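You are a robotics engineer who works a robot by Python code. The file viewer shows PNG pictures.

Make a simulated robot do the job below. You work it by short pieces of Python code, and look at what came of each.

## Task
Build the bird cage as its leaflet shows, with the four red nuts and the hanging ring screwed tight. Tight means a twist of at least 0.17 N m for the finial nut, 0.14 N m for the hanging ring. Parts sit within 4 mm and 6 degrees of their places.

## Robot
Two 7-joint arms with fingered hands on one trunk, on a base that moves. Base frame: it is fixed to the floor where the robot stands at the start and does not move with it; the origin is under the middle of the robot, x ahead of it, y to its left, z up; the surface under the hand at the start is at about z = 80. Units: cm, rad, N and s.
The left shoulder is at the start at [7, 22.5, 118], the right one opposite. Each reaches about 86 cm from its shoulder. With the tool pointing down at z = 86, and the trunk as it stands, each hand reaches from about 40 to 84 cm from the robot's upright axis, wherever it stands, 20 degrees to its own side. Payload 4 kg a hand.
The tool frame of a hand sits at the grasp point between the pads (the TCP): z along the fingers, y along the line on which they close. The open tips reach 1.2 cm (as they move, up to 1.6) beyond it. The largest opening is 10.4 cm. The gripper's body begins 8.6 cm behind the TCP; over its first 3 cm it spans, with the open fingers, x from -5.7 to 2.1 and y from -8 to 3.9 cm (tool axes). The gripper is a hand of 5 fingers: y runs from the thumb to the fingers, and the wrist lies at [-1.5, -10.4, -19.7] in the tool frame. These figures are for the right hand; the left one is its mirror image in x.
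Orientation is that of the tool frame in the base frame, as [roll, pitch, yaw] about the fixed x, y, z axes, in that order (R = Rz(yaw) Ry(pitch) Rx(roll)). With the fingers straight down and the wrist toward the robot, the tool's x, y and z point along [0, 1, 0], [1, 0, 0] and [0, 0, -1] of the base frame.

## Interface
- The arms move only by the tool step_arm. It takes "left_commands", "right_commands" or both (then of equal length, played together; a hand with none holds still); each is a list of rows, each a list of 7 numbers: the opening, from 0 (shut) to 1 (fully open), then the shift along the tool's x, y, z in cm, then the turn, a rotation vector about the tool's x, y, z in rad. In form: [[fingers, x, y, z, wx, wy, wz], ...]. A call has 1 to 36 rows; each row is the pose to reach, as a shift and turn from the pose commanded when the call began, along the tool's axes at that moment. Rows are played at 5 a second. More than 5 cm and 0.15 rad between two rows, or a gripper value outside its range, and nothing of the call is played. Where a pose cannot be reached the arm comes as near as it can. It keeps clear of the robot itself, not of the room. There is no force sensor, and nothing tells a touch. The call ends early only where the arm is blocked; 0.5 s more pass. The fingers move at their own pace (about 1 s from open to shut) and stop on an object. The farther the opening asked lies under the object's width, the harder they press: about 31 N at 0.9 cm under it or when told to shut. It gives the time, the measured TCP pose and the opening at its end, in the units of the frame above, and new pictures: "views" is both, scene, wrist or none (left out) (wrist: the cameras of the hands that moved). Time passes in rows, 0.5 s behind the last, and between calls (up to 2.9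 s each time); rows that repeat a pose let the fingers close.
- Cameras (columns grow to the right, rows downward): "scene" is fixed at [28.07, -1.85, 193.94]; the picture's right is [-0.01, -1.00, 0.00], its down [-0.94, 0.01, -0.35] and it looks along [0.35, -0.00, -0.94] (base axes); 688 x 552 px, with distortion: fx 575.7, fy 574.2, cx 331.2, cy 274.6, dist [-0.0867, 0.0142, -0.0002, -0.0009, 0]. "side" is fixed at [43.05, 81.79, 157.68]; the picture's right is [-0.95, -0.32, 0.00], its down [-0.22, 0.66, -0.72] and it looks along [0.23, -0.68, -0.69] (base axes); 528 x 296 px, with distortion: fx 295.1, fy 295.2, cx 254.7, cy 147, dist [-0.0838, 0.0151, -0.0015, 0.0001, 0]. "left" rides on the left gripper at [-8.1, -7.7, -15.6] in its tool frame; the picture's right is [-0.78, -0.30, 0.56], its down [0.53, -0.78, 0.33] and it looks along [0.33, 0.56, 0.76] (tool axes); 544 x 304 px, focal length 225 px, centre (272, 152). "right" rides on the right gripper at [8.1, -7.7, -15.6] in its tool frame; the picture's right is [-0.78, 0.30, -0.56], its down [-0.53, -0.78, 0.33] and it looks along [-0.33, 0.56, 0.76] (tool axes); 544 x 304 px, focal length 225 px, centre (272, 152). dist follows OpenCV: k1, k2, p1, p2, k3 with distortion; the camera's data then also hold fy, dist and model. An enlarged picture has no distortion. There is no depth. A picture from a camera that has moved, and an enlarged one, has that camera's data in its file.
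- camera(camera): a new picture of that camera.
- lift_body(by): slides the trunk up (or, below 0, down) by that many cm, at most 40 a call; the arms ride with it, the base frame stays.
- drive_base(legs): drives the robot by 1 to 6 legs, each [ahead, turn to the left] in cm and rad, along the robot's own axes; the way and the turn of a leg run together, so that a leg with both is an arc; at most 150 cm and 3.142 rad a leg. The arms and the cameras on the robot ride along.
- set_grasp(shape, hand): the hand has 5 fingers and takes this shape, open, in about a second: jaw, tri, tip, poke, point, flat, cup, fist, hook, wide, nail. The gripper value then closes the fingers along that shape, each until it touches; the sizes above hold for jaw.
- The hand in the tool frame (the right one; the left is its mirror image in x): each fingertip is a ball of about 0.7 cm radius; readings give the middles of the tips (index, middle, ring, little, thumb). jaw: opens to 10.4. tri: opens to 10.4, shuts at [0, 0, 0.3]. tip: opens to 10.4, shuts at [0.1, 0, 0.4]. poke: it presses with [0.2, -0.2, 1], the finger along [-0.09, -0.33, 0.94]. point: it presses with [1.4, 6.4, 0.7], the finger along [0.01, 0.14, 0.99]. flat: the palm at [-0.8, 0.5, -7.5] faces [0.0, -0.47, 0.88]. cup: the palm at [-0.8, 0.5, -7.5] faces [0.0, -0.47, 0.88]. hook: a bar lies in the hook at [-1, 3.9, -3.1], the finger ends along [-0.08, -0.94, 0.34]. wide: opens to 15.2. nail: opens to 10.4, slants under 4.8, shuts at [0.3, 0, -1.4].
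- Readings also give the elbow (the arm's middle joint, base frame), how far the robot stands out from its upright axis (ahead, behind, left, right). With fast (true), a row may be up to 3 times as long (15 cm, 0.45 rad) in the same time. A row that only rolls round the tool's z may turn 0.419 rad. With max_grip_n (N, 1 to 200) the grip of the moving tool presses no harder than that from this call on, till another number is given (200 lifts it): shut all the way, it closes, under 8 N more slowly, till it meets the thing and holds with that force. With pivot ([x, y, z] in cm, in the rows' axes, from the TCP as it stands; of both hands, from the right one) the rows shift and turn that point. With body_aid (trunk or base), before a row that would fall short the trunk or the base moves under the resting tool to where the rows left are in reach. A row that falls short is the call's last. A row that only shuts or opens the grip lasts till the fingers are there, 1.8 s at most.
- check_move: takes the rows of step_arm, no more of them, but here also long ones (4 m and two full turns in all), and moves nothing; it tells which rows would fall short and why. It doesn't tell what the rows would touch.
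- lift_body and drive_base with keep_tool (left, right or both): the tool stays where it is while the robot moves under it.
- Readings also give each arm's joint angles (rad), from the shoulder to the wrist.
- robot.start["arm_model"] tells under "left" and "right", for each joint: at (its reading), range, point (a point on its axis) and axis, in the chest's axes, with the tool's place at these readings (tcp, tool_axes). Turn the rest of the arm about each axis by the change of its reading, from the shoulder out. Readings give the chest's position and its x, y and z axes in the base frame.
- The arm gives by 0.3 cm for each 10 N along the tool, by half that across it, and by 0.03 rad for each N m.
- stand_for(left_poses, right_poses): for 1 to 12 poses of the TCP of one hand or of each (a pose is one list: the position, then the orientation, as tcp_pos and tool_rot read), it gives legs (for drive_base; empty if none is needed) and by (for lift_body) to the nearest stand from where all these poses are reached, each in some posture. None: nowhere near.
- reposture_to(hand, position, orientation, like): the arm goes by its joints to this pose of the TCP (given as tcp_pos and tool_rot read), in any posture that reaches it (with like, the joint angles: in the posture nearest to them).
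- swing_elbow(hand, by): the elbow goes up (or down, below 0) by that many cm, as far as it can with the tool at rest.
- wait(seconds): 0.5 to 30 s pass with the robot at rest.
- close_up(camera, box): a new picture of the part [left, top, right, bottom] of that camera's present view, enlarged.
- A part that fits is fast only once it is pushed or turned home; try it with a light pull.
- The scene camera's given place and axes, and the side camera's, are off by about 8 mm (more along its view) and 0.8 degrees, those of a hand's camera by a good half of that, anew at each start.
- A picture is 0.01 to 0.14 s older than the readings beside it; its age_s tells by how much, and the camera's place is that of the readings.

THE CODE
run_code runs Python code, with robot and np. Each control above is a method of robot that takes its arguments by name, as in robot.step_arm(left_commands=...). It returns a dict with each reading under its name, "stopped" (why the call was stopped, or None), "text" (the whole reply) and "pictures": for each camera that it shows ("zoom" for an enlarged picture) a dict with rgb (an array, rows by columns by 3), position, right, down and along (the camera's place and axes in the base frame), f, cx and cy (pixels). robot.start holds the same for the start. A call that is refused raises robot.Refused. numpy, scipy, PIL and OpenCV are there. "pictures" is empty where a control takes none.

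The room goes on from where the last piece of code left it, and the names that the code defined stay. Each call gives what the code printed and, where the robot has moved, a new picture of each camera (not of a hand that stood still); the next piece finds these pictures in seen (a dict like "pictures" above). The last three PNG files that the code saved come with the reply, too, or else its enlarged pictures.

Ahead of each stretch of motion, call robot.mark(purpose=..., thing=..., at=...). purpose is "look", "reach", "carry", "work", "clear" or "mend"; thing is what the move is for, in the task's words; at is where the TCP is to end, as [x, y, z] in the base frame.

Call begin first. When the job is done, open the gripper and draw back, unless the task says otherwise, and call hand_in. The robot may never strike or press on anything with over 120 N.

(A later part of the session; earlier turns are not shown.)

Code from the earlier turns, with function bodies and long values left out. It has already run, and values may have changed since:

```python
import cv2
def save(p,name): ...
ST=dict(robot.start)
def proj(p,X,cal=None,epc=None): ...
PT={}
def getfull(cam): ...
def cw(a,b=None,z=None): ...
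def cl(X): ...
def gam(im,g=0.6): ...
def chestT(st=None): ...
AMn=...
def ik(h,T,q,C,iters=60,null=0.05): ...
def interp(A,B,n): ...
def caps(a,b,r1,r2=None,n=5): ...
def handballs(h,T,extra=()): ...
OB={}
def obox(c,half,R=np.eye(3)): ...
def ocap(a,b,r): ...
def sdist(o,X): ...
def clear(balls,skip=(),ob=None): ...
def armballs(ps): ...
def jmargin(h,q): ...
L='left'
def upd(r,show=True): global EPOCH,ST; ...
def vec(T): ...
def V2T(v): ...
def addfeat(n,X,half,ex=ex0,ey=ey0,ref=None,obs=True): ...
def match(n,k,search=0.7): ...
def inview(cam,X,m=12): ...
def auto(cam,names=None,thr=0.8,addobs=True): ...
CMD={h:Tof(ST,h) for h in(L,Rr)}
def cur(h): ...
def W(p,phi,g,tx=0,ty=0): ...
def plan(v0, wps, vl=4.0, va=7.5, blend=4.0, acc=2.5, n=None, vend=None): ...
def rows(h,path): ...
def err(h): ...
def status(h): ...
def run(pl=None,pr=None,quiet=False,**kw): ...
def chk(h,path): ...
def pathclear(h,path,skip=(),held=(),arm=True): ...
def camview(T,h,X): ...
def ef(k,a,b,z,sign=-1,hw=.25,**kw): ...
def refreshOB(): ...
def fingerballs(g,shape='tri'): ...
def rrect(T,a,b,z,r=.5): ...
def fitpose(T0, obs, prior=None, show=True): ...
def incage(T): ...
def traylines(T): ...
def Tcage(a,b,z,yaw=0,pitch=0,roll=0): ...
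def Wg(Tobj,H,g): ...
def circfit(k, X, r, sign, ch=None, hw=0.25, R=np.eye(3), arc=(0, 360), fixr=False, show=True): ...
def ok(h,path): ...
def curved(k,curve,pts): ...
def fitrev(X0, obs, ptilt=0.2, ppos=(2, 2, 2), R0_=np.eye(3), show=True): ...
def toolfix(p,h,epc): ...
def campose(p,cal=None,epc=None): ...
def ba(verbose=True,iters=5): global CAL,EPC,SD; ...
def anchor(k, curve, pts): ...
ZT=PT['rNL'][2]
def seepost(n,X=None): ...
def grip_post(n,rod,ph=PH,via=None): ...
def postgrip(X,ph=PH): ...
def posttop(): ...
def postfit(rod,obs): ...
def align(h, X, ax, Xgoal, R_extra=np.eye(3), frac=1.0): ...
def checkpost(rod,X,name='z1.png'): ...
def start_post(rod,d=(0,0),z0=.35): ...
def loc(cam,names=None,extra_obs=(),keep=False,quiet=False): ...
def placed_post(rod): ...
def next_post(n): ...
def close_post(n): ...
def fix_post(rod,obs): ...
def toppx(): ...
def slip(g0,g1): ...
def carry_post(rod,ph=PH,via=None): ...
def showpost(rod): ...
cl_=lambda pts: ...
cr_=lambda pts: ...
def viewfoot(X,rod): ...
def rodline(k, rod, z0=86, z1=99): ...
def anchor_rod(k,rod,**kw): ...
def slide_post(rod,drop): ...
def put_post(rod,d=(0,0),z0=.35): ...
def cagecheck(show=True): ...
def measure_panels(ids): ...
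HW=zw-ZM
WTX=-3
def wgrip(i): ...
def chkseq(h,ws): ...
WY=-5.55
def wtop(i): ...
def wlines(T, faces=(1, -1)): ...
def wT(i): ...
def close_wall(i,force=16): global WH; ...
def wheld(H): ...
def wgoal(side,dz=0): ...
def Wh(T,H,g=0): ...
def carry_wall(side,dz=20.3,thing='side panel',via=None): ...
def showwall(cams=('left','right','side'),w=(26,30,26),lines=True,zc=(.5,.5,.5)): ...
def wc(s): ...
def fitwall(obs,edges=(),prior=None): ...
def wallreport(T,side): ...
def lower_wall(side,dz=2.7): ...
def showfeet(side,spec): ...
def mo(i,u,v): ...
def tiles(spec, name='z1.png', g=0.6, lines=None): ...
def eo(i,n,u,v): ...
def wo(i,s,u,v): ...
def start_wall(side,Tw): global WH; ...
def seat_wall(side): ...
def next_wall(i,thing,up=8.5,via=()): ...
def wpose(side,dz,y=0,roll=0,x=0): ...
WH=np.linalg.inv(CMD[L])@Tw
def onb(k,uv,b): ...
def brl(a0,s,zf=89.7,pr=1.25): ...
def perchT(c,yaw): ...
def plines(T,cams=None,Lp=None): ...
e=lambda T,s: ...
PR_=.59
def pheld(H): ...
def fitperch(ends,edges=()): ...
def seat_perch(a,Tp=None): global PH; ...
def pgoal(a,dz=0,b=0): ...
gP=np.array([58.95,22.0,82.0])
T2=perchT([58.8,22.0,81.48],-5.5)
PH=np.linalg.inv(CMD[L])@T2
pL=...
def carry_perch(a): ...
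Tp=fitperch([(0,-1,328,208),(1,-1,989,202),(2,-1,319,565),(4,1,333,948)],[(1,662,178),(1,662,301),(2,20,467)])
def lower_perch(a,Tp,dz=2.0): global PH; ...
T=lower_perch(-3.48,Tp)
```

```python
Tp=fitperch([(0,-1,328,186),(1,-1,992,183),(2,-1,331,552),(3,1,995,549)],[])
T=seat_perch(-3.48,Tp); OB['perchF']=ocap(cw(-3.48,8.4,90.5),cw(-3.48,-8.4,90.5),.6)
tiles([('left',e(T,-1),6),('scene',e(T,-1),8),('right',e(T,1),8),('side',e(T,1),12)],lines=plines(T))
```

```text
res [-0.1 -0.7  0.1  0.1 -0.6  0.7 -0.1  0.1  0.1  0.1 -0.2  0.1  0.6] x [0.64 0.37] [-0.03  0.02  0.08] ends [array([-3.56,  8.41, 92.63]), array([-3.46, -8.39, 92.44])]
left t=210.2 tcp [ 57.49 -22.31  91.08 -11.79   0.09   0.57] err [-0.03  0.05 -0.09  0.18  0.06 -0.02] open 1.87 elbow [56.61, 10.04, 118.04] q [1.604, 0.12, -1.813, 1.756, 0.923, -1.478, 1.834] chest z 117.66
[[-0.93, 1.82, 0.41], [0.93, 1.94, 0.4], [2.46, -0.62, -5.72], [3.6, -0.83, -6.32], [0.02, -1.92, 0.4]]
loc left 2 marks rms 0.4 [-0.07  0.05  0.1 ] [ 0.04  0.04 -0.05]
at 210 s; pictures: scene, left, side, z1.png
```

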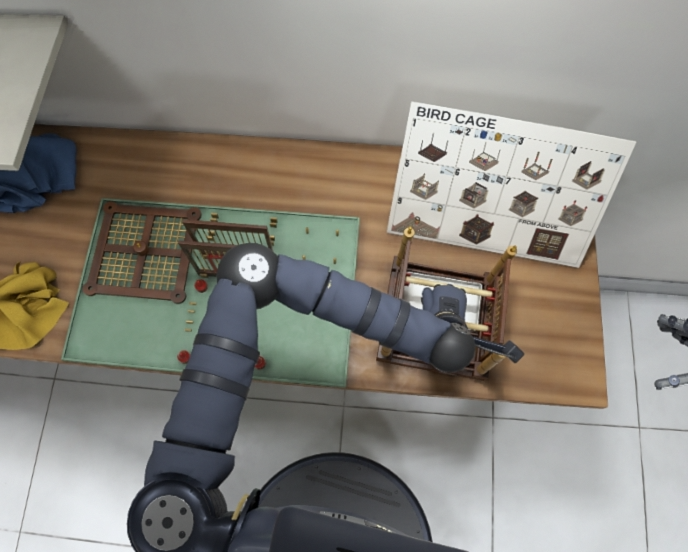

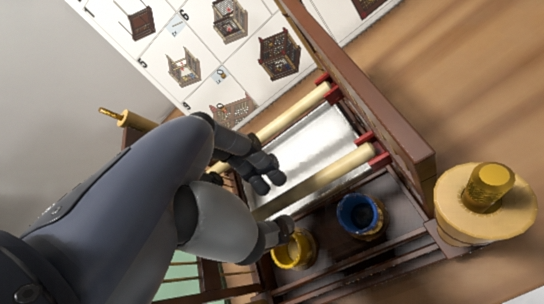

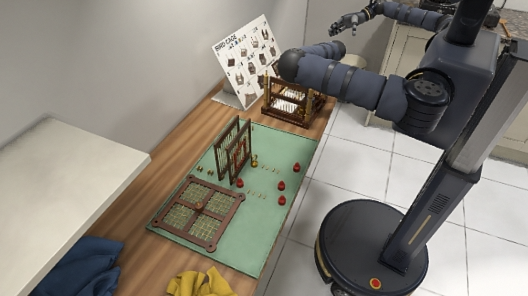

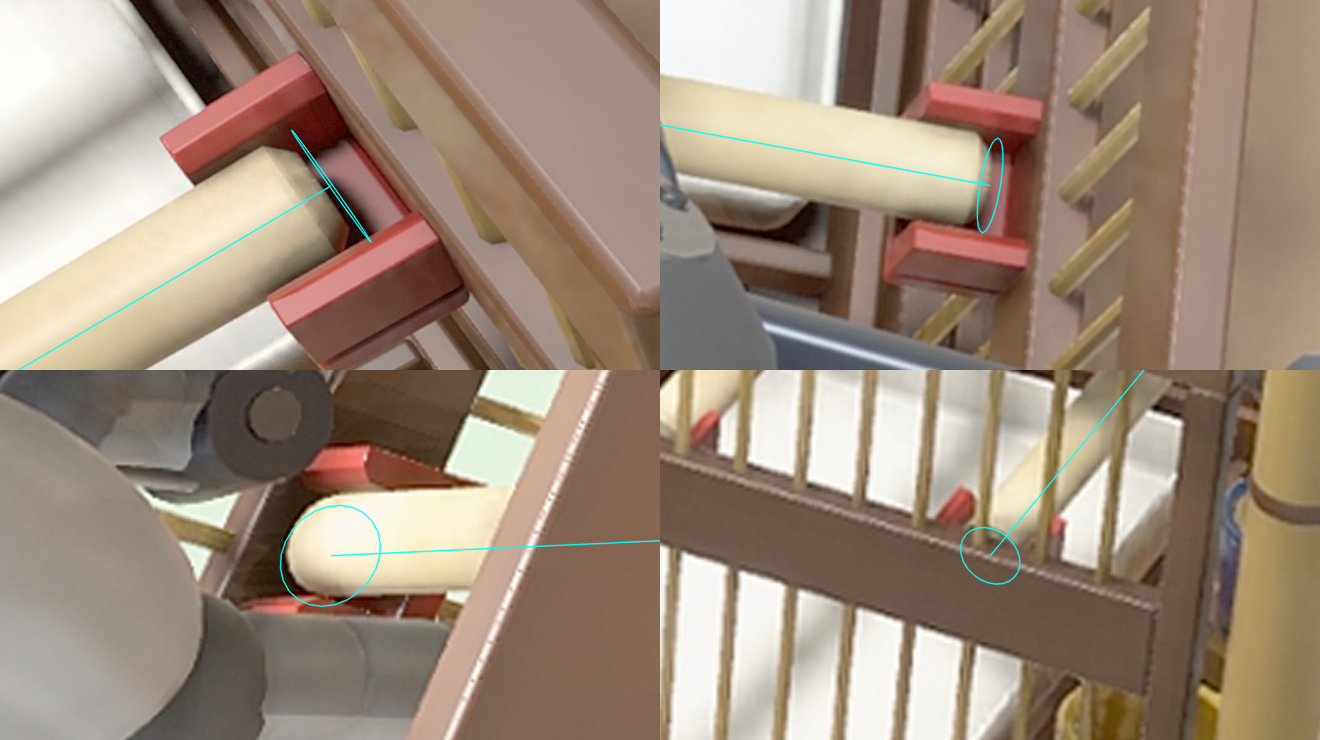

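```python
print(AMn[L]['lo'],AMn[L]['hi'])
H0=np.linalg.inv(V2T(W(wgrip(1),WY,0,WTX)))@wT(1)
for i,side in((1,'F'),(2,'B')):
    g=wgrip(i); ws=[cur(L)+[0,0,13,0,0,0,0],W([65,-3,104],-7,0),W(g+[0,0,6],WY,0,WTX),W(g,WY,0,WTX),W(g+[0,0,22],WY,0,WTX),W([64,-3,119],-9,0,WTX),Wh(wgoal(side,20.3),H0),Wh(wgoal(side,10),H0),Wh(wgoal(side,0),H0)]
    print(side,chkseq(L,ws)); q=np.array(ST['left_joint angles']); v=cur(L)
    for w in ws:
        for s in np.linspace(0,1,6)[1:]: q,er,ps=ik(L,V2T(v+(w-v)*s),q,chestT())
        v=w; print(w.round(1),q.round(2),round(er,2),clear(handballs(L,V2T(w),fingerballs(0)),['table','w1','w2']),clear(armballs(ps),['table']))
```

```text
[-1.152 -0.401 -2.566  0.035 -2.862 -2.007 -3.002] [2.967 2.566 2.566 2.513 2.862 2.007 3.002]
F every row is in reach
[ 57.5 -22.4 104.2 -11.8  -0.    0.4   0.2] [ 1.85  0.14 -1.67  1.75  1.19 -1.56  1.71] 0.0 (8.8, 'WR', 32) (19.9, 'rodNL', 2)
[ 65.  -3. 104.  -7.   0.   0.   0.] [ 1.89  0.75 -1.74  2.07  1.15 -1.46  1.53] 0.0 (10.6, 'WL', 32) (21.6, 'rodNL', 0)
[ 70.1  18.9 103.1  -5.6  -3.    0.    0. ] [ 1.79  1.4  -1.66  2.11  1.1  -1.24  0.98] 0.0 (28.5, 'rodNL', 0) (22.6, 'w1', 0)
[70.1 18.9 97.1 -5.6 -3.   0.   0. ] [ 1.57  1.41 -1.62  2.12  0.95 -1.13  1.06] 0.0 (25.2, 'rodNL', 0) (17.3, 'w1', 0)
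[ 70.1  18.9 119.1  -5.6  -3.    0.    0. ] [ 1.93  1.25 -1.32  1.9   1.35 -1.62  0.8 ] 0.0 (37.2, 'rodFL', 32) (33.3, 'w1', 4)
[ 64.  -3. 119.  -9.  -3.   0.   0.] [ 2.08  0.72 -1.51  1.94  1.39 -1.65  1.33] 0.0 (21.7, 'rodNL', 58) (32.7, 'w1', 7)
[ 51.7 -21.1 117.9 -11.5  -3.    0.    0. ] [ 2.24  0.13 -1.61  1.78  1.54 -1.6   1.72] 0.0 (18.3, 'rodNL', 39) (33.7, 'rodNL', 2)
[ 51.7 -21.1 107.6 -11.5  -3.    0.    0. ] [ 2.13  0.1  -1.77  1.92  1.38 -1.49  1.93] 0.0 (10.1, 'rodNL', 39) (25.1, 'rodNL', 1)
[ 51.7 -21.1  97.6 -11.5  -3.    0.    0. ] [ 1.91  0.05 -1.89  1.96  1.14 -1.48  2.08] 0.0 (4.5, 'rodNL', 54) (16.4, 'rodNL', 1)
B every row is in reach
[ 57.5 -22.4 104.2 -11.8  -0.    0.4   0.2] [ 1.85  0.14 -1.67  1.75  1.19 -1.56  1.71] 0.0 (8.8, 'WR', 32) (19.9, 'rodNL', 2)
[ 65.  -3. 104.  -7.   0.   0.   0.] [ 1.89  0.75 -1.74  2.07  1.15 -1.46  1.53] 0.0 (10.6, 'WL', 32) (21.6, 'rodNL', 0)
[ 74.4  18.5 103.1  -5.6  -3.    0.    0. ] [ 1.77  1.31 -1.66  1.94  1.12 -1.19  0.92] 0.0 (29.4, 'rodNL', 0) (21.1, 'w1', 0)
[74.4 18.5 97.1 -5.6 -3.   0.   0. ] [ 1.56  1.32 -1.6   1.95  0.98 -1.09  0.99] 0.0 (26.2, 'rodNL', 0) (15.4, 'w1', 0)
[ 74.4  18.5 119.1  -5.6  -3.    0.    0. ] [ 1.92  1.17 -1.35  1.75  1.31 -1.57  0.73] 0.0 (36.9, 'rodFL', 32) (31.8, 'w1', 5)
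[ 64.  -3. 119.  -9.  -3.   0.   0.] [ 2.07  0.72 -1.5   1.94  1.39 -1.66  1.33] 0.0 (21.7, 'rodNL', 58) (32.6, 'w1', 7)
[ 69.6 -24.8 117.9 -11.5  -3.    0.    0. ] [ 2.01  0.06 -1.62  1.17  1.33 -1.48  1.22] 0.0 (18.3, 'rodFL', 39) (29.6, 'rodNL', 4)
[ 69.6 -24.8 107.6 -11.5  -3.    0.    0. ] [ 1.85  0.1  -1.69  1.33  1.18 -1.39  1.38] 0.0 (10.1, 'rodFR', 32) (22.0, 'rodNL', 2)
[ 69.6 -24.8  97.6 -11.5  -3.    0.    0. ] [ 1.66  0.11 -1.73  1.37  0.99 -1.33  1.48] 0.0 (4.3, 'rodFL', 54) (13.3, 'rodNL', 2)
at 210 s; pictures: scene, side
```

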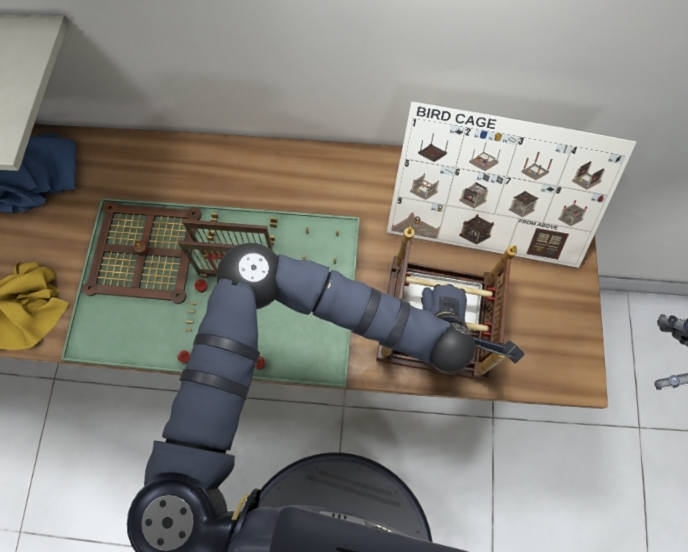

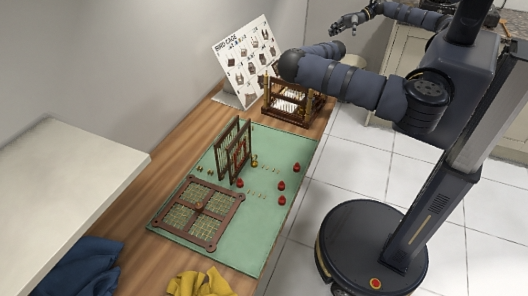

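```python
p=getfull('scene')
ims=[]
for box in ([452,178,502,218],[497,182,553,226],[452,212,502,252],[520,222,574,264]):
    z=robot.close_up(camera='scene',box=box)['pictures']['zoom']['rgb']; ims.append(cv2.resize(gam(z,.65),(660,520),interpolation=cv2.INTER_CUBIC))
save(np.vstack([np.hstack(ims[:2]),np.hstack(ims[2:])]),'z1.png')
```

```text
at 210 s; pictures: z1.png
```

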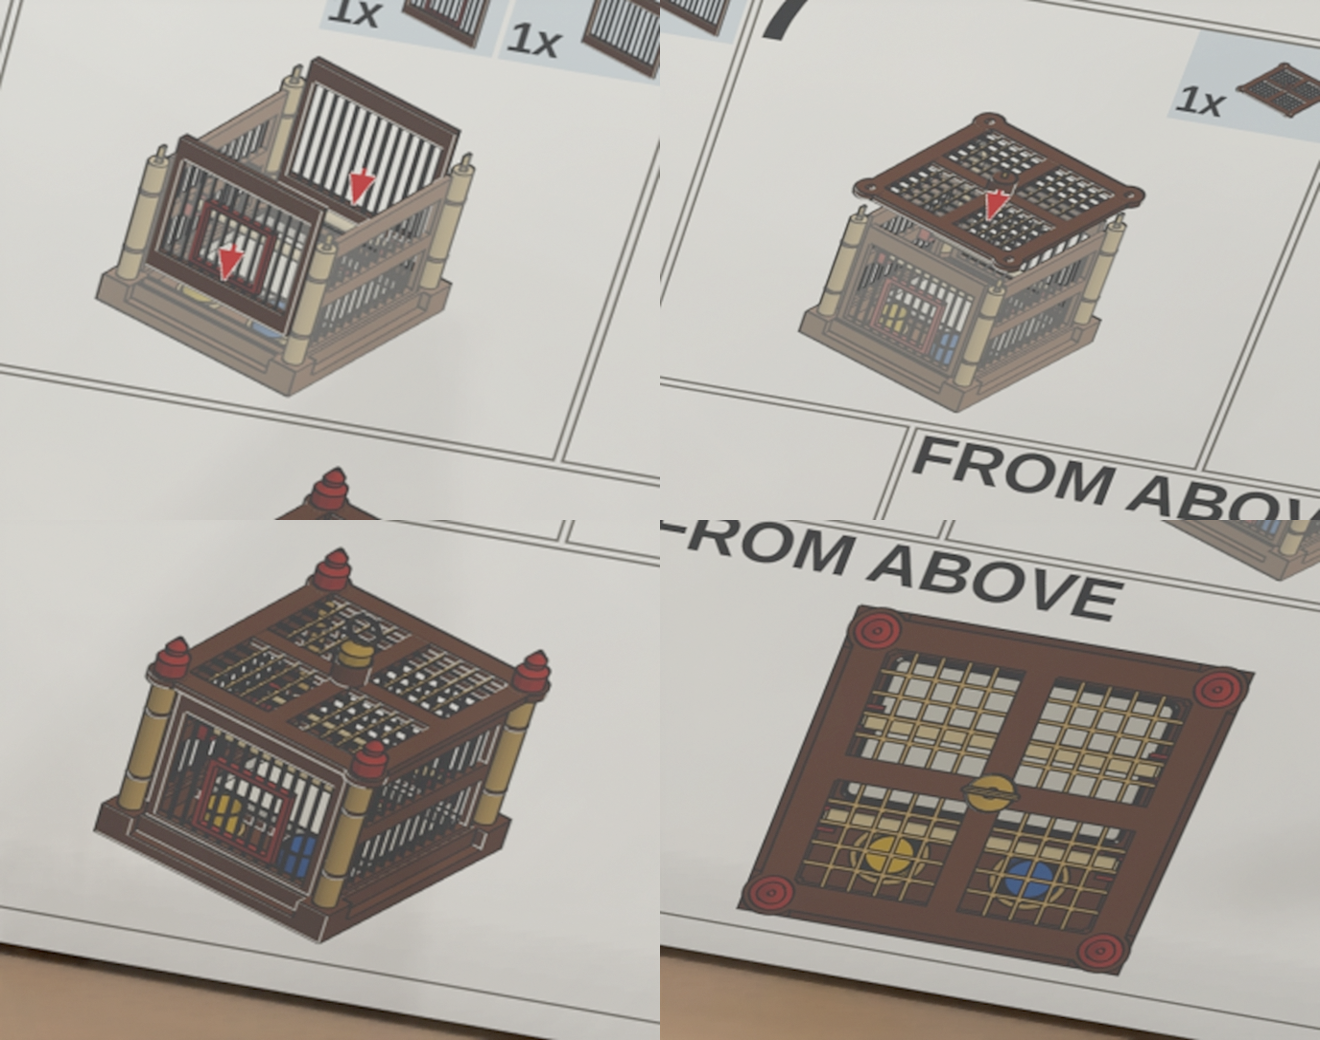

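```python
def next_wall(i,thing,up=8.5,via=()):
    c=cur(L); gW=wgrip(i); u=c.copy(); u[2]+=up; u[6]=.24
    pL=plan(c,[u,*via,W(gW+[-.3,-1,7.5],WY,.24,WTX),W(gW+[0,0,3.2],WY,.24,WTX)],blend=[2.5]+[8]*len(via)+[4]); pathclear(L,pL[2:],skip=['table'])
    if ok(L,pL):
        robot.mark(purpose='reach',thing=thing,at=list(map(float,gW))); run(pL); T=wT(i); pw=lambda s:(T@[*wc(s),1])[:3]
        tiles([('left',pw('i-t'),10),('scene',pw('i-t'),12),('side',pw('i+t'),14),('side',T[:3,3]-[0,0,10],22)],lines=wlines(T))
next_wall(1,'door panel',up=12.5,via=[W([65,-3,104.5],-8,.24,-2)])
```

```text
rows 15 hand (1.9, 'w1', 58, 14) arm (15.3, 'rodNL', 1, 0) held (99,)
left t=214.0 tcp [ 70.29  19.06 100.3   -5.89  -2.9   -0.06] err [ 0.15  0.17  0.03 -0.05  0.11 -0.34] open 2.05 elbow [40.66, 46.5, 118.84] q [1.77, 1.419, -1.726, 2.115, 1.044, -1.171, 1.009] chest z 117.61
at 214 s; pictures: scene, left, side, z1.png
```

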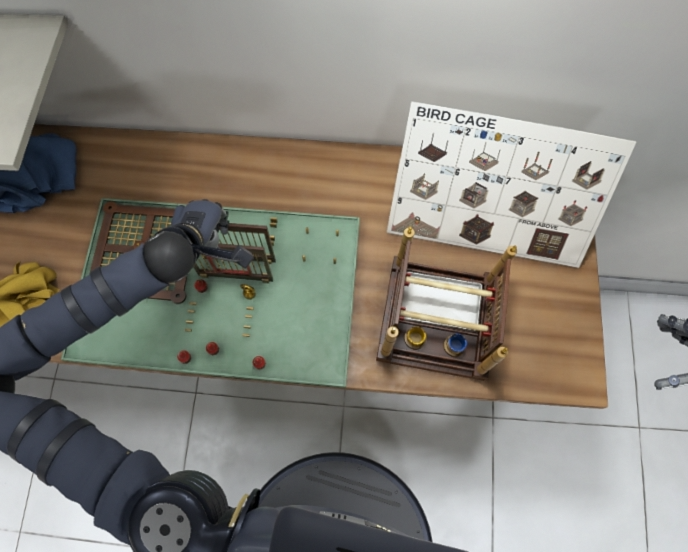

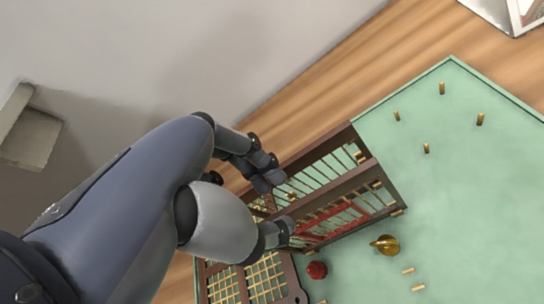

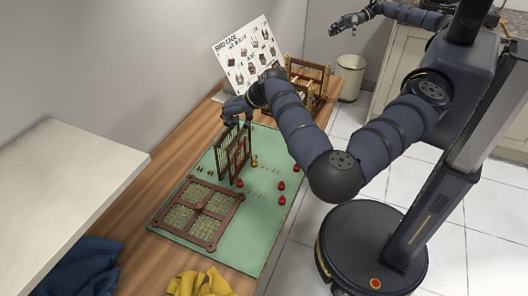

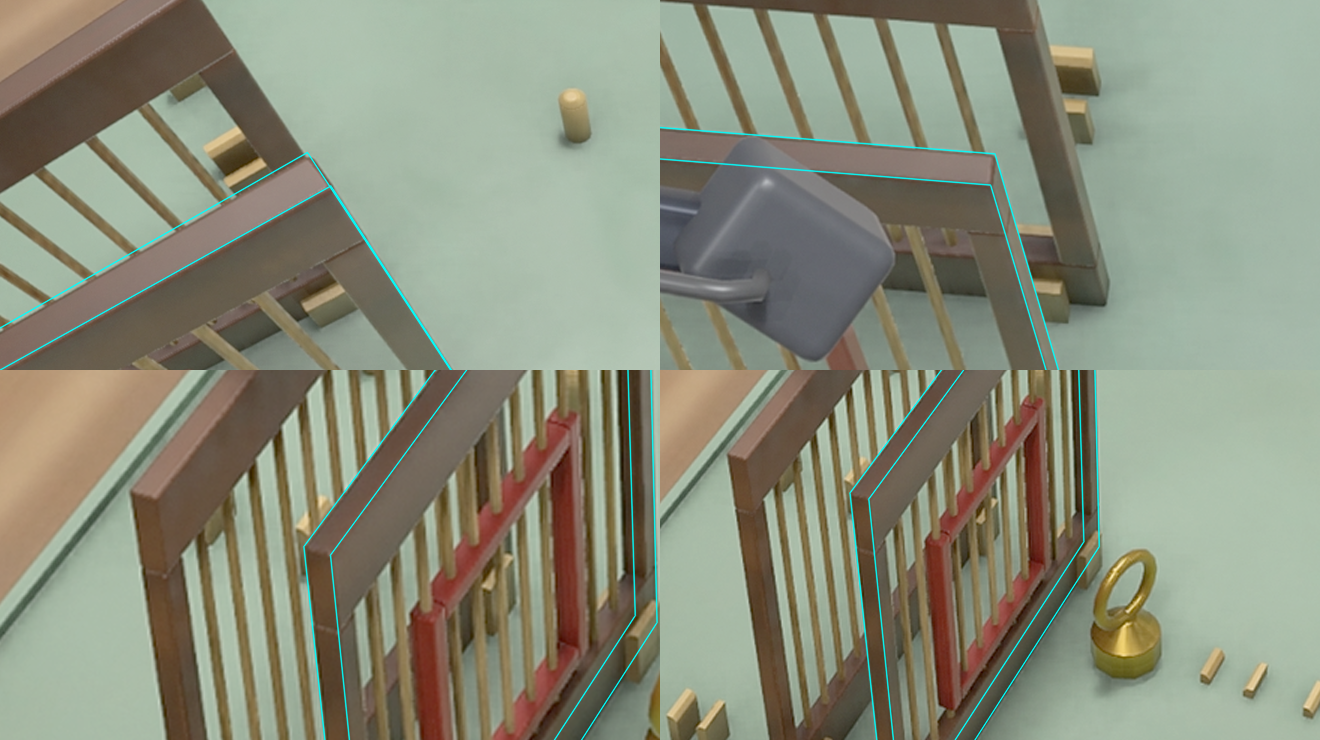

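```python
OB['ring']=ocap([66,15.3,81],[66,15.3,85],1.6)
for n in 'ABCD': OB['nut'+n]=ocap([*PT['n'+n][:2],81],[*PT['n'+n][:2],83.6],1.25)
def carry_wall2(side,thing,up,via,dz=20.3):
    c=cur(L); v=Wh(wgoal(side,dz),WH); top=v.copy(); top[2]=max(v[2],ZT+HW+1.0)
    u=c.copy(); u[2]+=up
    pL=plan(c,[u,*via,top],blend=[3]+[6]*len(via),vl=3.0,va=4.5,acc=3.5)
    pathclear(L,pL[3:],skip=['table'],held=wheld(WH))
    if ok(L,pL):
        robot.mark(purpose='carry',thing=thing,at=list(map(float,Wh(wgoal(side),WH)[:3]))); run(np.vstack([pL,pL[-1:],pL[-1:]])); print(ST['left_fingertips']); return True
if close_wall(1):
    if carry_wall2('F','door panel',11,[W([66,6,118.5],-8,0,WTX)]):
        loc('left'); loc('right'); T=CMD[L]@WH; pw=lambda s:(T@[*wc(s),1])[:3]
        tiles([('left',pw('i-b'),7),('right',pw('i-b'),7),('right',pw('i+b'),9),('side',pw('i+b'),12),('left',pw('i-t'),7),('right',pw('i-t'),7)],lines=wlines(T))
```

```text
left t=216.3 tcp [70.13 18.86 97.01 -5.89 -2.9  -0.06] err [-0.01 -0.03 -0.06 -0.05  0.11 -0.34] open 0.28 elbow [40.51, 46.69, 118.23] q [1.696, 1.417, -1.759, 2.117, 0.958, -1.103, 1.061] chest z 117.61
[[-0.87, 0.86, 0.39], [0.9, 0.76, 0.42], [2.47, -0.74, -5.73], [3.65, -0.73, -6.42], [-0.04, -0.91, 0.28]]
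rows 20 hand (6.5, 'w2', 39, 0) arm (26.0, 'w2', 0, 0) held (1.8, 'rodNL', 80, 17)
left t=221.4 tcp [ 51.71 -21.01 118.23 -11.5   -2.84  -0.06] err [ 0.01  0.1  -0.13 -0.02  0.17  0.01] open 0.21 elbow [51.25, 11.71, 135.62] q [2.143, 0.133, -1.496, 1.775, 1.468, -1.716, 1.71] chest z 117.63
[[-0.87, 0.76, 0.42], [0.77, 0.8, 0.39], [2.51, -0.45, -6.46], [3.71, -0.63, -7.13], [0.0, -0.73, 0.28]]
loc left 10 marks rms 0.4 [ 0.01 -0.   -0.04] [ 0.02  0.   -0.03]
loc right 10 marks rms 0.2 [-0.02  0.03 -0.01] [-0.03 -0.04 -0.02]
at 221 s; pictures: scene, left, side, z1.png
```

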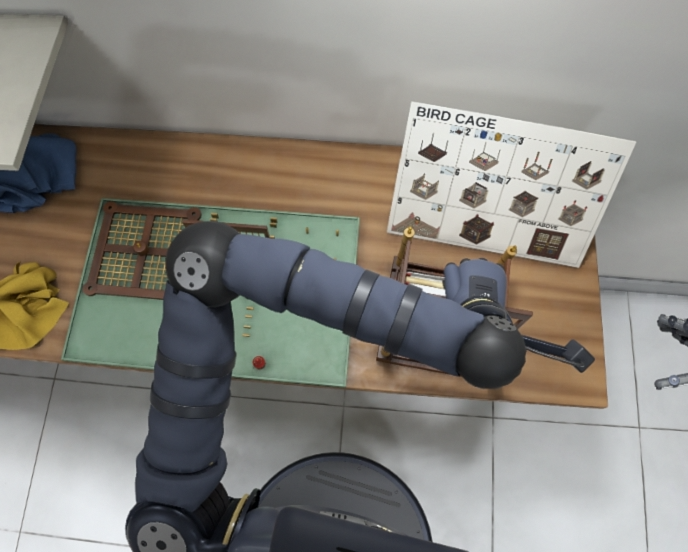

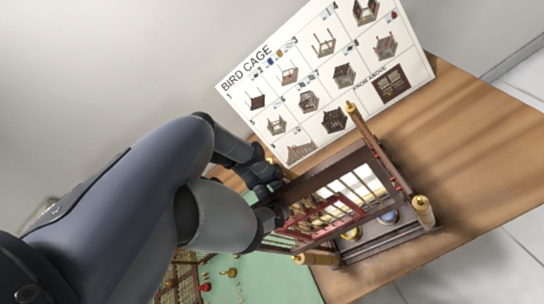

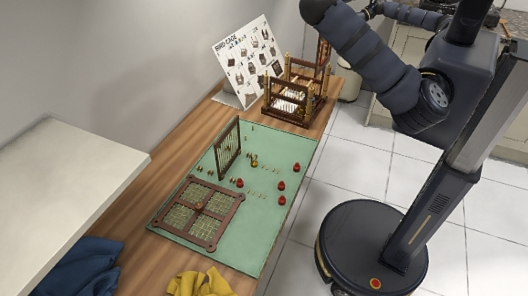

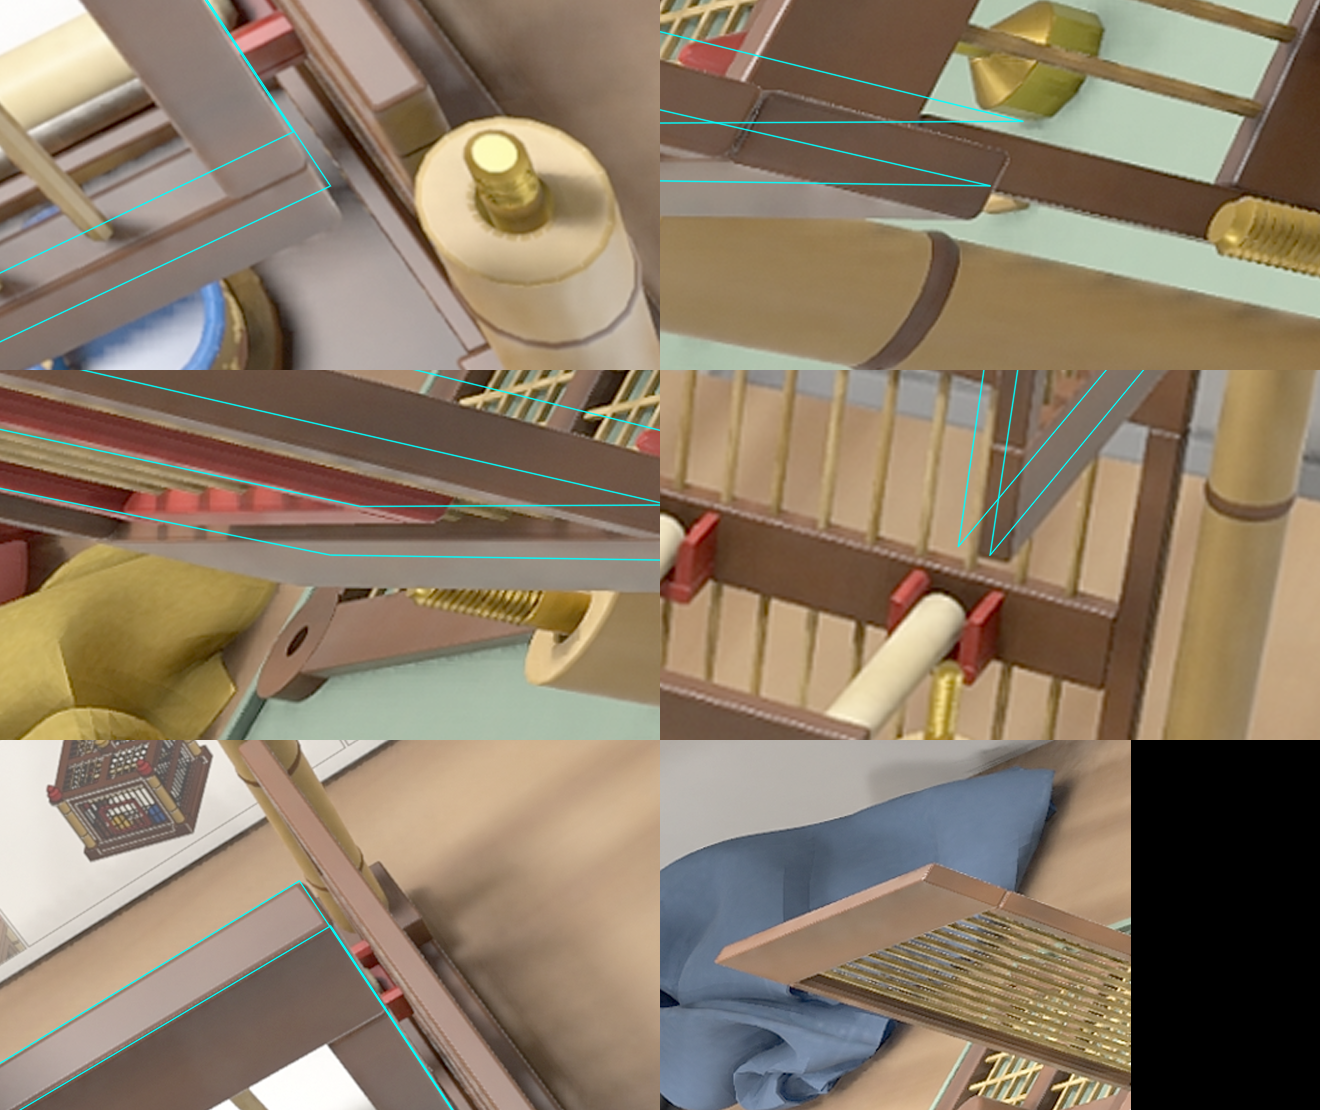

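```python
Tw=fitwall([wo(0,'i-b',343,222),wo(1,'i-b',978,219),wo(1,'o-b',1012,153),wo(2,'i+b',312,586),wo(3,'i+b',1013,561),wo(3,'o+b',982,553),wo(4,'i-t',328,922),wo(4,'o-t',298,880)]); wallreport(Tw,'F')
WH=np.linalg.inv(CMD[L])@Tw
def lower_wall(side,dz=2.7):
    c=cur(L); v=Wh(wgoal(side,dz),WH); m=v.copy(); m[2]=c[2]-3.0
    pL=plan(c,[m,v],vl=2.0,va=.8,acc=3,blend=1); pathclear(L,pL,skip=['table'],held=wheld(WH))
    if ok(L,pL): run(np.vstack([pL,pL[-1:],pL[-1:],pL[-1:]])); print(ST['left_fingertips']); return True
if lower_wall('F'):
    loc('left'); loc('right',quiet=True); T=CMD[L]@WH; pw=lambda s:(T@[*wc(s),1])[:3]
    tiles([('left',pw('i-b'),7),('left',pw('i+b'),8),('right',pw('i+b'),8),('scene',pw('i+b'),9),('left',pw('i-t'),7),('right',pw('i-t'),7)],lines=wlines(T))
```

```text
res [1.0, -5.0, -0.0, 0.0, 0.0, 1.0, -3.0, 1.0, -3.0, 2.0, -4.0, 2.0, 1.0, 1.0, -0.0, -1.0] sd [0.001 0.001 0.001 0.019 0.011 0.01 ]
vs goal: ypr [0.39 1.34 0.21] top [ 0.03  0.   20.69] feet [array([-0.42,  0.06, 20.72]), array([-0.31,  0.06, 20.66])]
rows 13 hand (5.7, 'rodNL', 54, 12) arm (18.6, 'rodNL', 1, 12) held (0.6, 'PostNL', 80, 3)
left t=224.7 tcp [ 51.61 -21.14 100.49 -12.14  -3.99  -0.29] err [-0.07 -0.03  0.12 -0.01  0.36 -0.23] open 0.22 elbow [54.61, 9.21, 127.93] q [1.901, 0.082, -1.792, 1.983, 1.138, -1.557, 2.028] chest z 117.7
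[[-1.02, 0.75, 0.29], [0.77, 0.8, 0.39], [2.51, -0.45, -6.46], [3.71, -0.63, -7.13], [0.0, -0.73, 0.28]]
loc left 6 marks rms 0.3 [-0.01  0.05 -0.08] [-0.01 -0.03  0.01]
at 225 s; pictures: scene, left, side, z1.png
```

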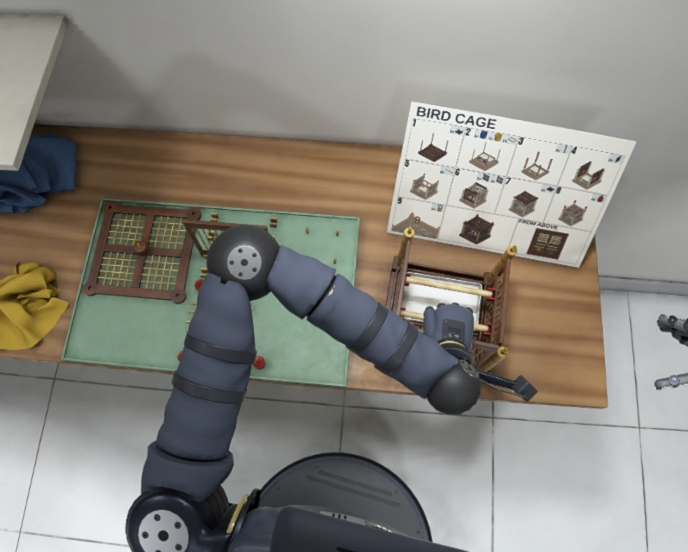

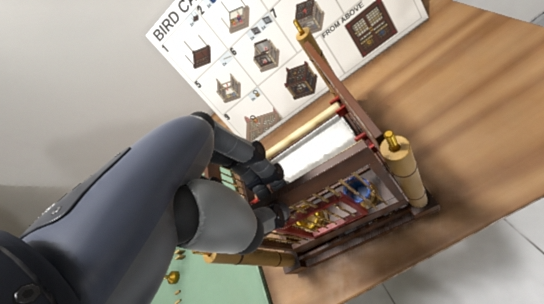

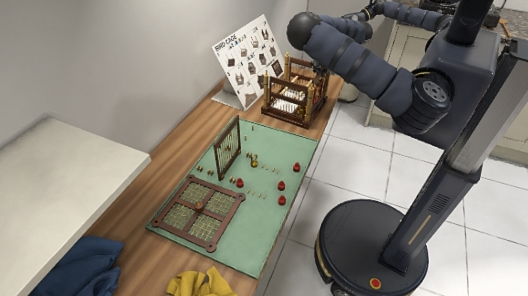

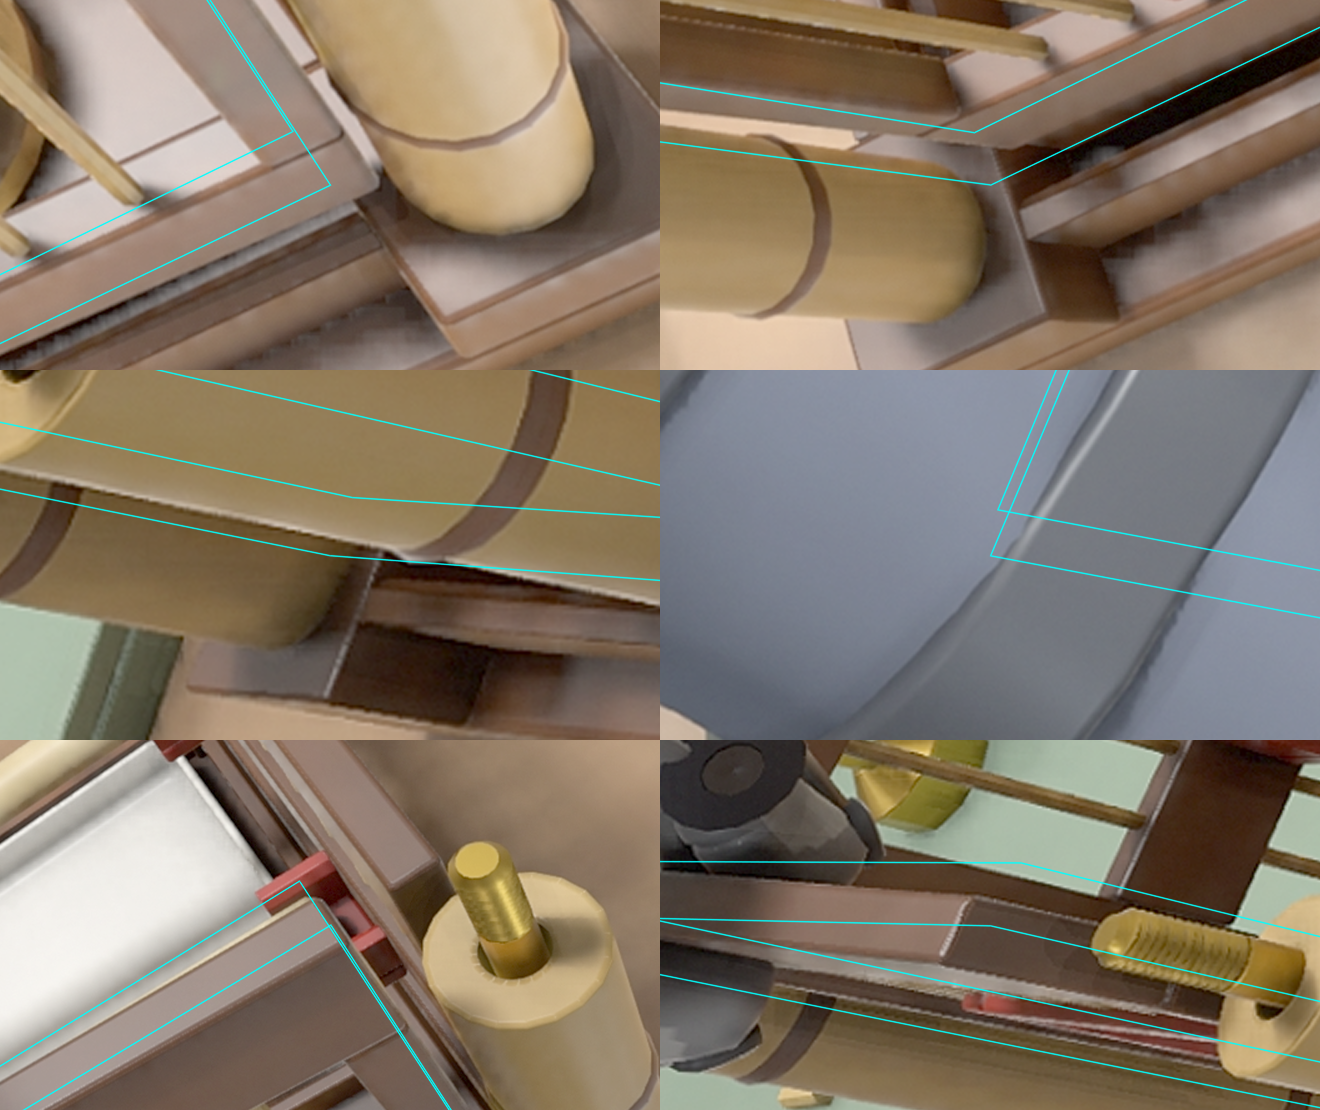

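```python
Tw=fitwall([wo(0,'i-b',381,184),wo(1,'i+b',1000,148),wo(2,'i+b',412,563),wo(4,'o-t',320,897),wo(4,'i-t',347,941),wo(5,'o-t',970,898),wo(5,'i-t',942,962)]); wallreport(Tw,'F')
for o in [eo(0,'bNR_nl',449,325),eo(1,'bNL_nr',1047,316),eo(2,'bNL_nr',329,697),eo(4,'rNR',479,860),eo(5,'rNR',1105,935)]:
    print(o[0],(proj(o[0],o[1])-o[2]).round(1))
pw=lambda s:(Tw@[*wc(s),1])[:3]
print({s:np.round(cl(pw(s)),2) for s in ['i+b','i-b','i+t','i-t']})
tiles([('left',pw('i-b'),7),('left',pw('i+b'),8),('right',pw('i+b'),8),('right',pw('i-b'),8),('left',pw('i-t'),7),('right',pw('i-t'),7)],lines=wlines(Tw))
```

```text
res [1.0, -1.0, 14.0, 1.0, -46.0, -30.0, -4.0, -2.0, 0.0, 2.0, 3.0, 1.0, -1.0, 1.0] sd [0.001 0.001 0.002 0.016 0.012 0.018]
vs goal: ypr [-1.98 -0.59 -1.33] top [-0.16 -0.04  2.82] feet [array([ 0.28, -0.44,  2.64]), array([-0.28, -0.43,  3.01])]
f0 [-4.1 -4.4]
f1 [ 2.  -3.6]
f2 [ 0.2 -0.2]
f4 [3.5 1.6]
f5 [6.5 4.2]
{'i+b': array([-9.21,  7.53, 84.07]), 'i-b': array([-9.76, -8.38, 84.44]), 'i+t': array([ -9.37,   7.93, 100.9 ]), 'i-t': array([ -9.92,  -7.98, 101.27])}
at 225 s; pictures: z1.png
```

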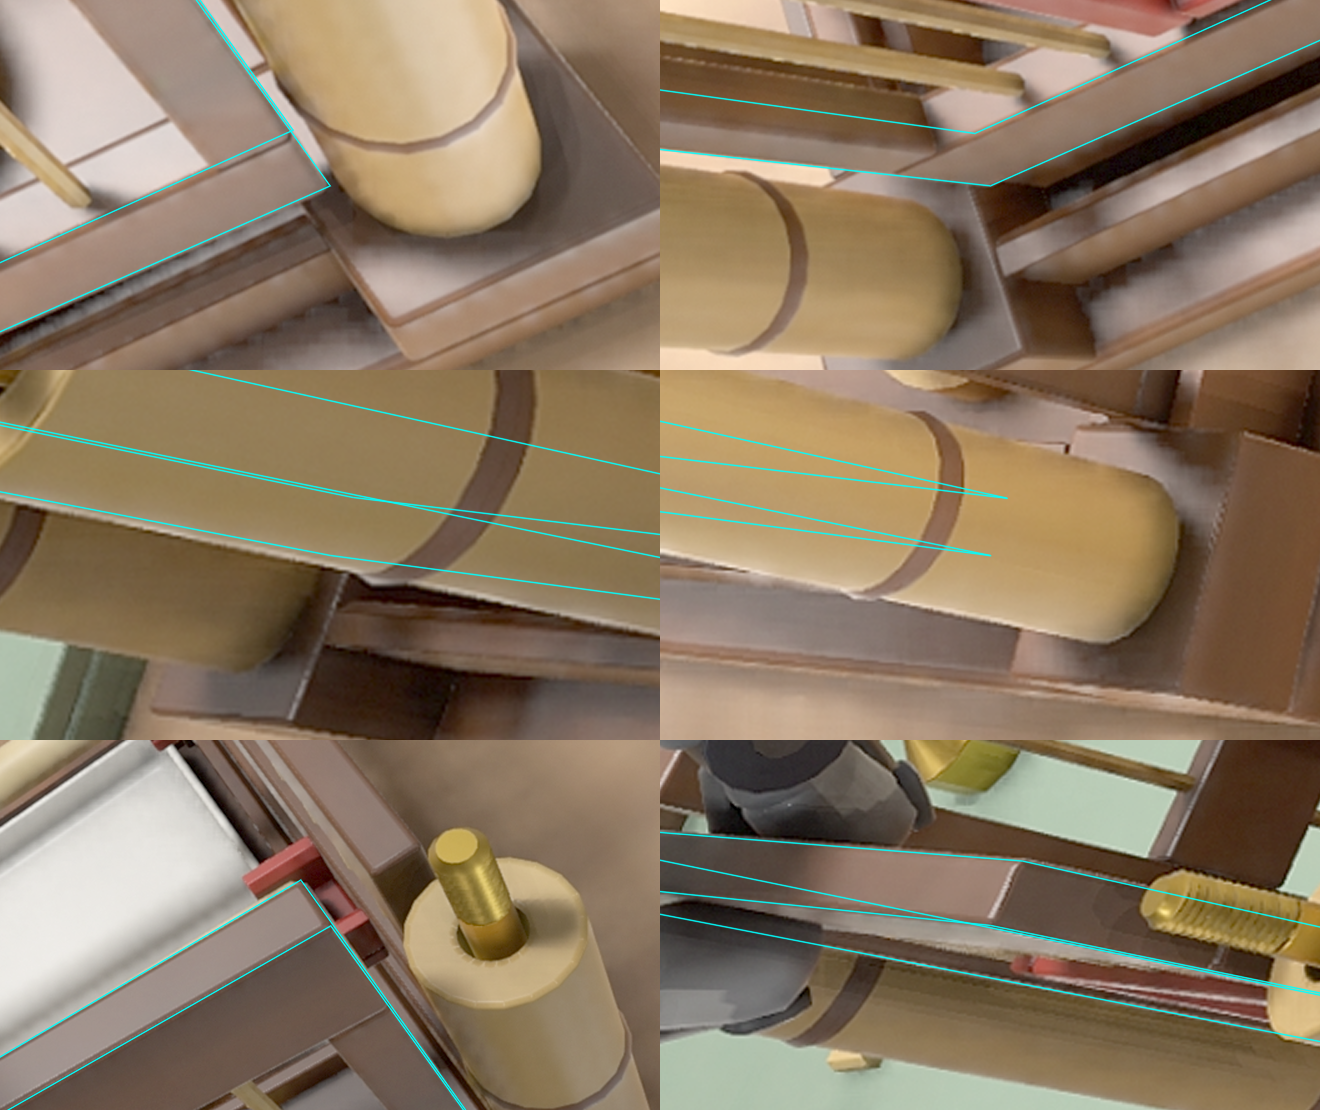

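```python
Tw=fitwall([wo(0,'i-b',330,185),wo(1,'i+b',985,185),wo(4,'o-t',304,881),wo(4,'i-t',331,925),wo(5,'o-t',1021,862),wo(5,'i-t',991,922)],edges=[('f0','i-b','i+b',[mo(0,5,331)]),('f1','i+b','i-b',[mo(1,1315,42)])]); wallreport(Tw,'F')
WH=np.linalg.inv(CMD[L])@Tw; c=cur(L); v=Wh(wpose('F',2.35),WH)
pL=np.array([c+(v-c)*s for s in(.15,.45,.78,1,1,1)]); run(pL); print(ST['left_fingertips'])
loc('left'); loc('right',quiet=True); T=CMD[L]@WH; pw=lambda s:(T@[*wc(s),1])[:3]
tiles([('left',pw('i-b'),7),('left',pw('i+b'),8),('left',pw('i-t'),7),('right',pw('i-t'),7)],lines=wlines(T))
```

```text
res [-1.0, 2.0, 2.0, 0.0, -2.0, -2.0, 1.0, -0.0, 1.0, -1.0, -1.0, 4.0, -1.0, 1.0] sd [0.001 0.001 0.001 0.015 0.011 0.015]
vs goal: ypr [-2.06 -0.57 -1.22] top [-0.15 -0.05  2.85] feet [array([ 0.29, -0.43,  2.68]), array([-0.29, -0.41,  3.02])]
left t=226.0 tcp [ 51.88 -21.09  99.96 -10.07  -3.76   0.97] err [ 0.04 -0.03  0.09 -0.05  0.06 -0.23] open 0.22 elbow [54.17, 8.25, 127.97] q [1.892, 0.061, -1.801, 1.955, 1.154, -1.581, 2.039] chest z 117.7
[[-1.02, 0.75, 0.29], [0.77, 0.8, 0.39], [2.51, -0.45, -6.46], [3.71, -0.63, -7.13], [0.0, -0.73, 0.28]]
loc left 5 marks rms 0.3 [-0.02  0.06  0.03] [ 0.02  0.01 -0.03]
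at 226 s; pictures: scene, left, side, z1.png
```

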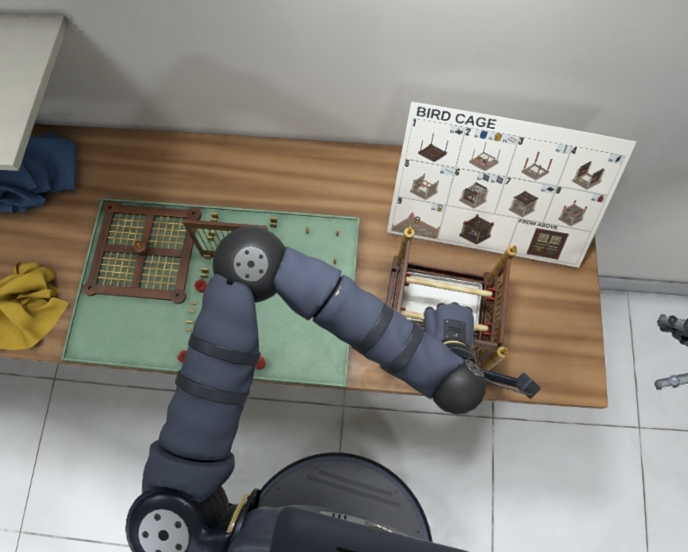

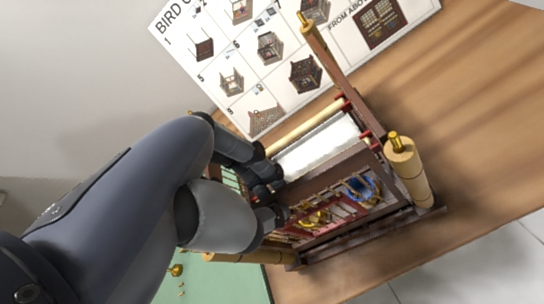

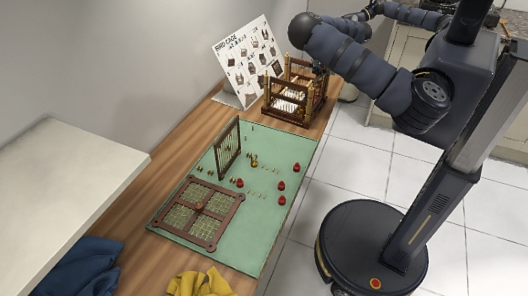

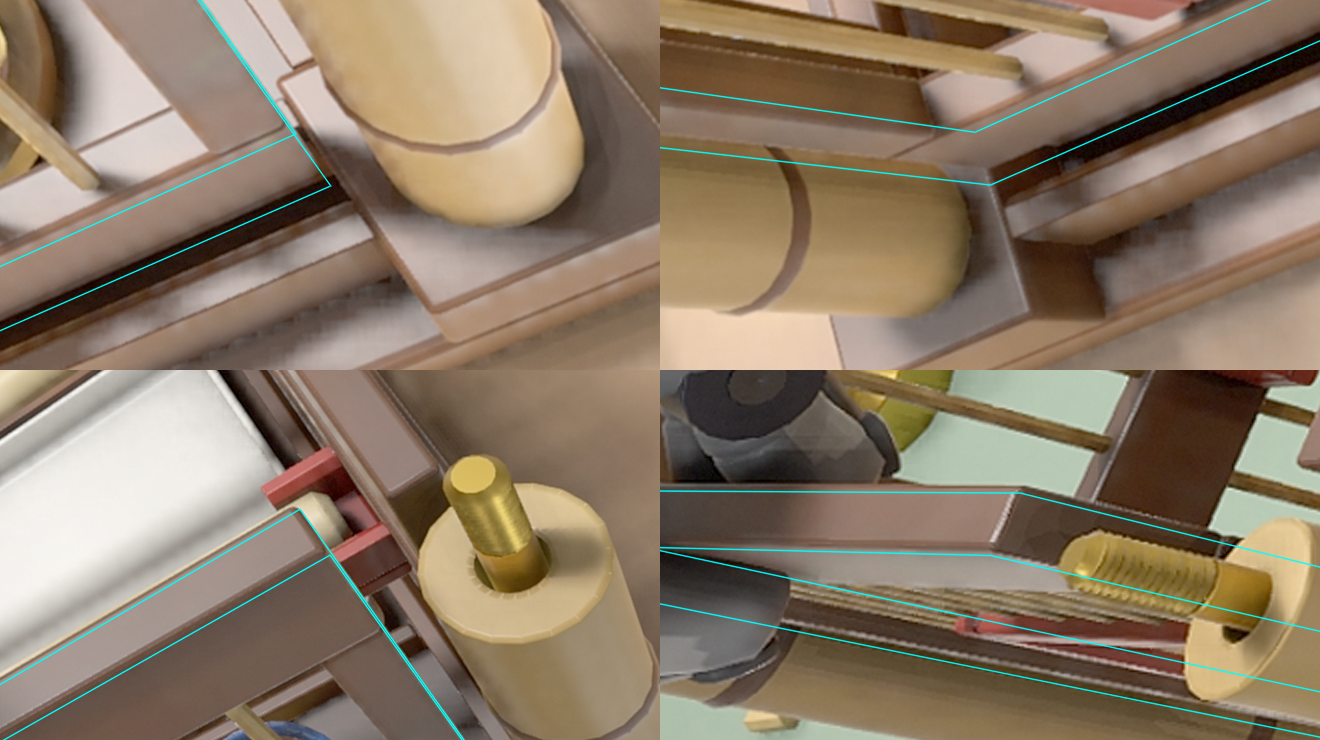

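```python
loc('left',extra_obs=[eo(0,'bNR_nl',438,310),eo(0,'bNR_fl',279,78),eo(1,'bNL_nr',1031,309),eo(2,'rNR',475,476)])
Tw=fitwall([wo(0,'i-b',321,172),wo(1,'i+b',984,167),wo(2,'o-t',299,506),wo(2,'i-t',329,551),wo(3,'o-t',1020,489),wo(3,'i-t',992,548)],edges=[('f0','i-b','i+b',[mo(0,5,316)]),('f1','i+b','i-b',[mo(1,1315,25)])]); wallreport(Tw,'F')
WH=np.linalg.inv(CMD[L])@Tw
pL=np.array([Wh(wpose('F',dz,-.02),WH) for dz in(2.3,2.2,2.05,1.85,1.6,1.3,1.0,.7)]); pL[0]=(pL[0]+cur(L))/2
run(pL); print(ST['left_fingertips']); loc('left',quiet=True); loc('right',quiet=True); T=CMD[L]@WH; pw=lambda s:(T@[*wc(s),1])[:3]
tiles([('left',pw('i-b')+[0,0,1],7),('left',pw('i+b')+[0,0,1],8),('left',pw('i-t'),7),('right',pw('i-t'),7)],lines=wlines(T))
```

```text
loc left 8 marks rms 1.0 [ 0.06 -0.03  0.02] [ 0.01 -0.01 -0.11]
res [2.0, 1.0, -1.0, 2.0, -1.0, -2.0, -1.0, -1.0, 1.0, 1.0, 0.0, 5.0, -4.0, 1.0] sd [0.001 0.001 0.002 0.017 0.012 0.014]
vs goal: ypr [-0.22 -0.45  0.09] top [ 0.06 -0.01  2.37] feet [array([0.22, 0.02, 2.38]), array([0.16, 0.02, 2.35])]
left t=228.0 tcp [ 51.77 -21.06  98.17  -9.67  -3.36   0.86] err [-0.    0.   -0.03 -0.1   0.02 -0.04] open 0.2 elbow [54.43, 8.18, 126.69] q [1.861, 0.052, -1.824, 1.953, 1.127, -1.576, 2.063] chest z 117.7
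[[-0.89, 0.65, 0.3], [0.95, 0.82, 0.47], [2.51, -0.45, -6.46], [3.71, -0.63, -7.13], [0.07, -0.89, 0.33]]
at 228 s; pictures: scene, left, side, z1.png
```

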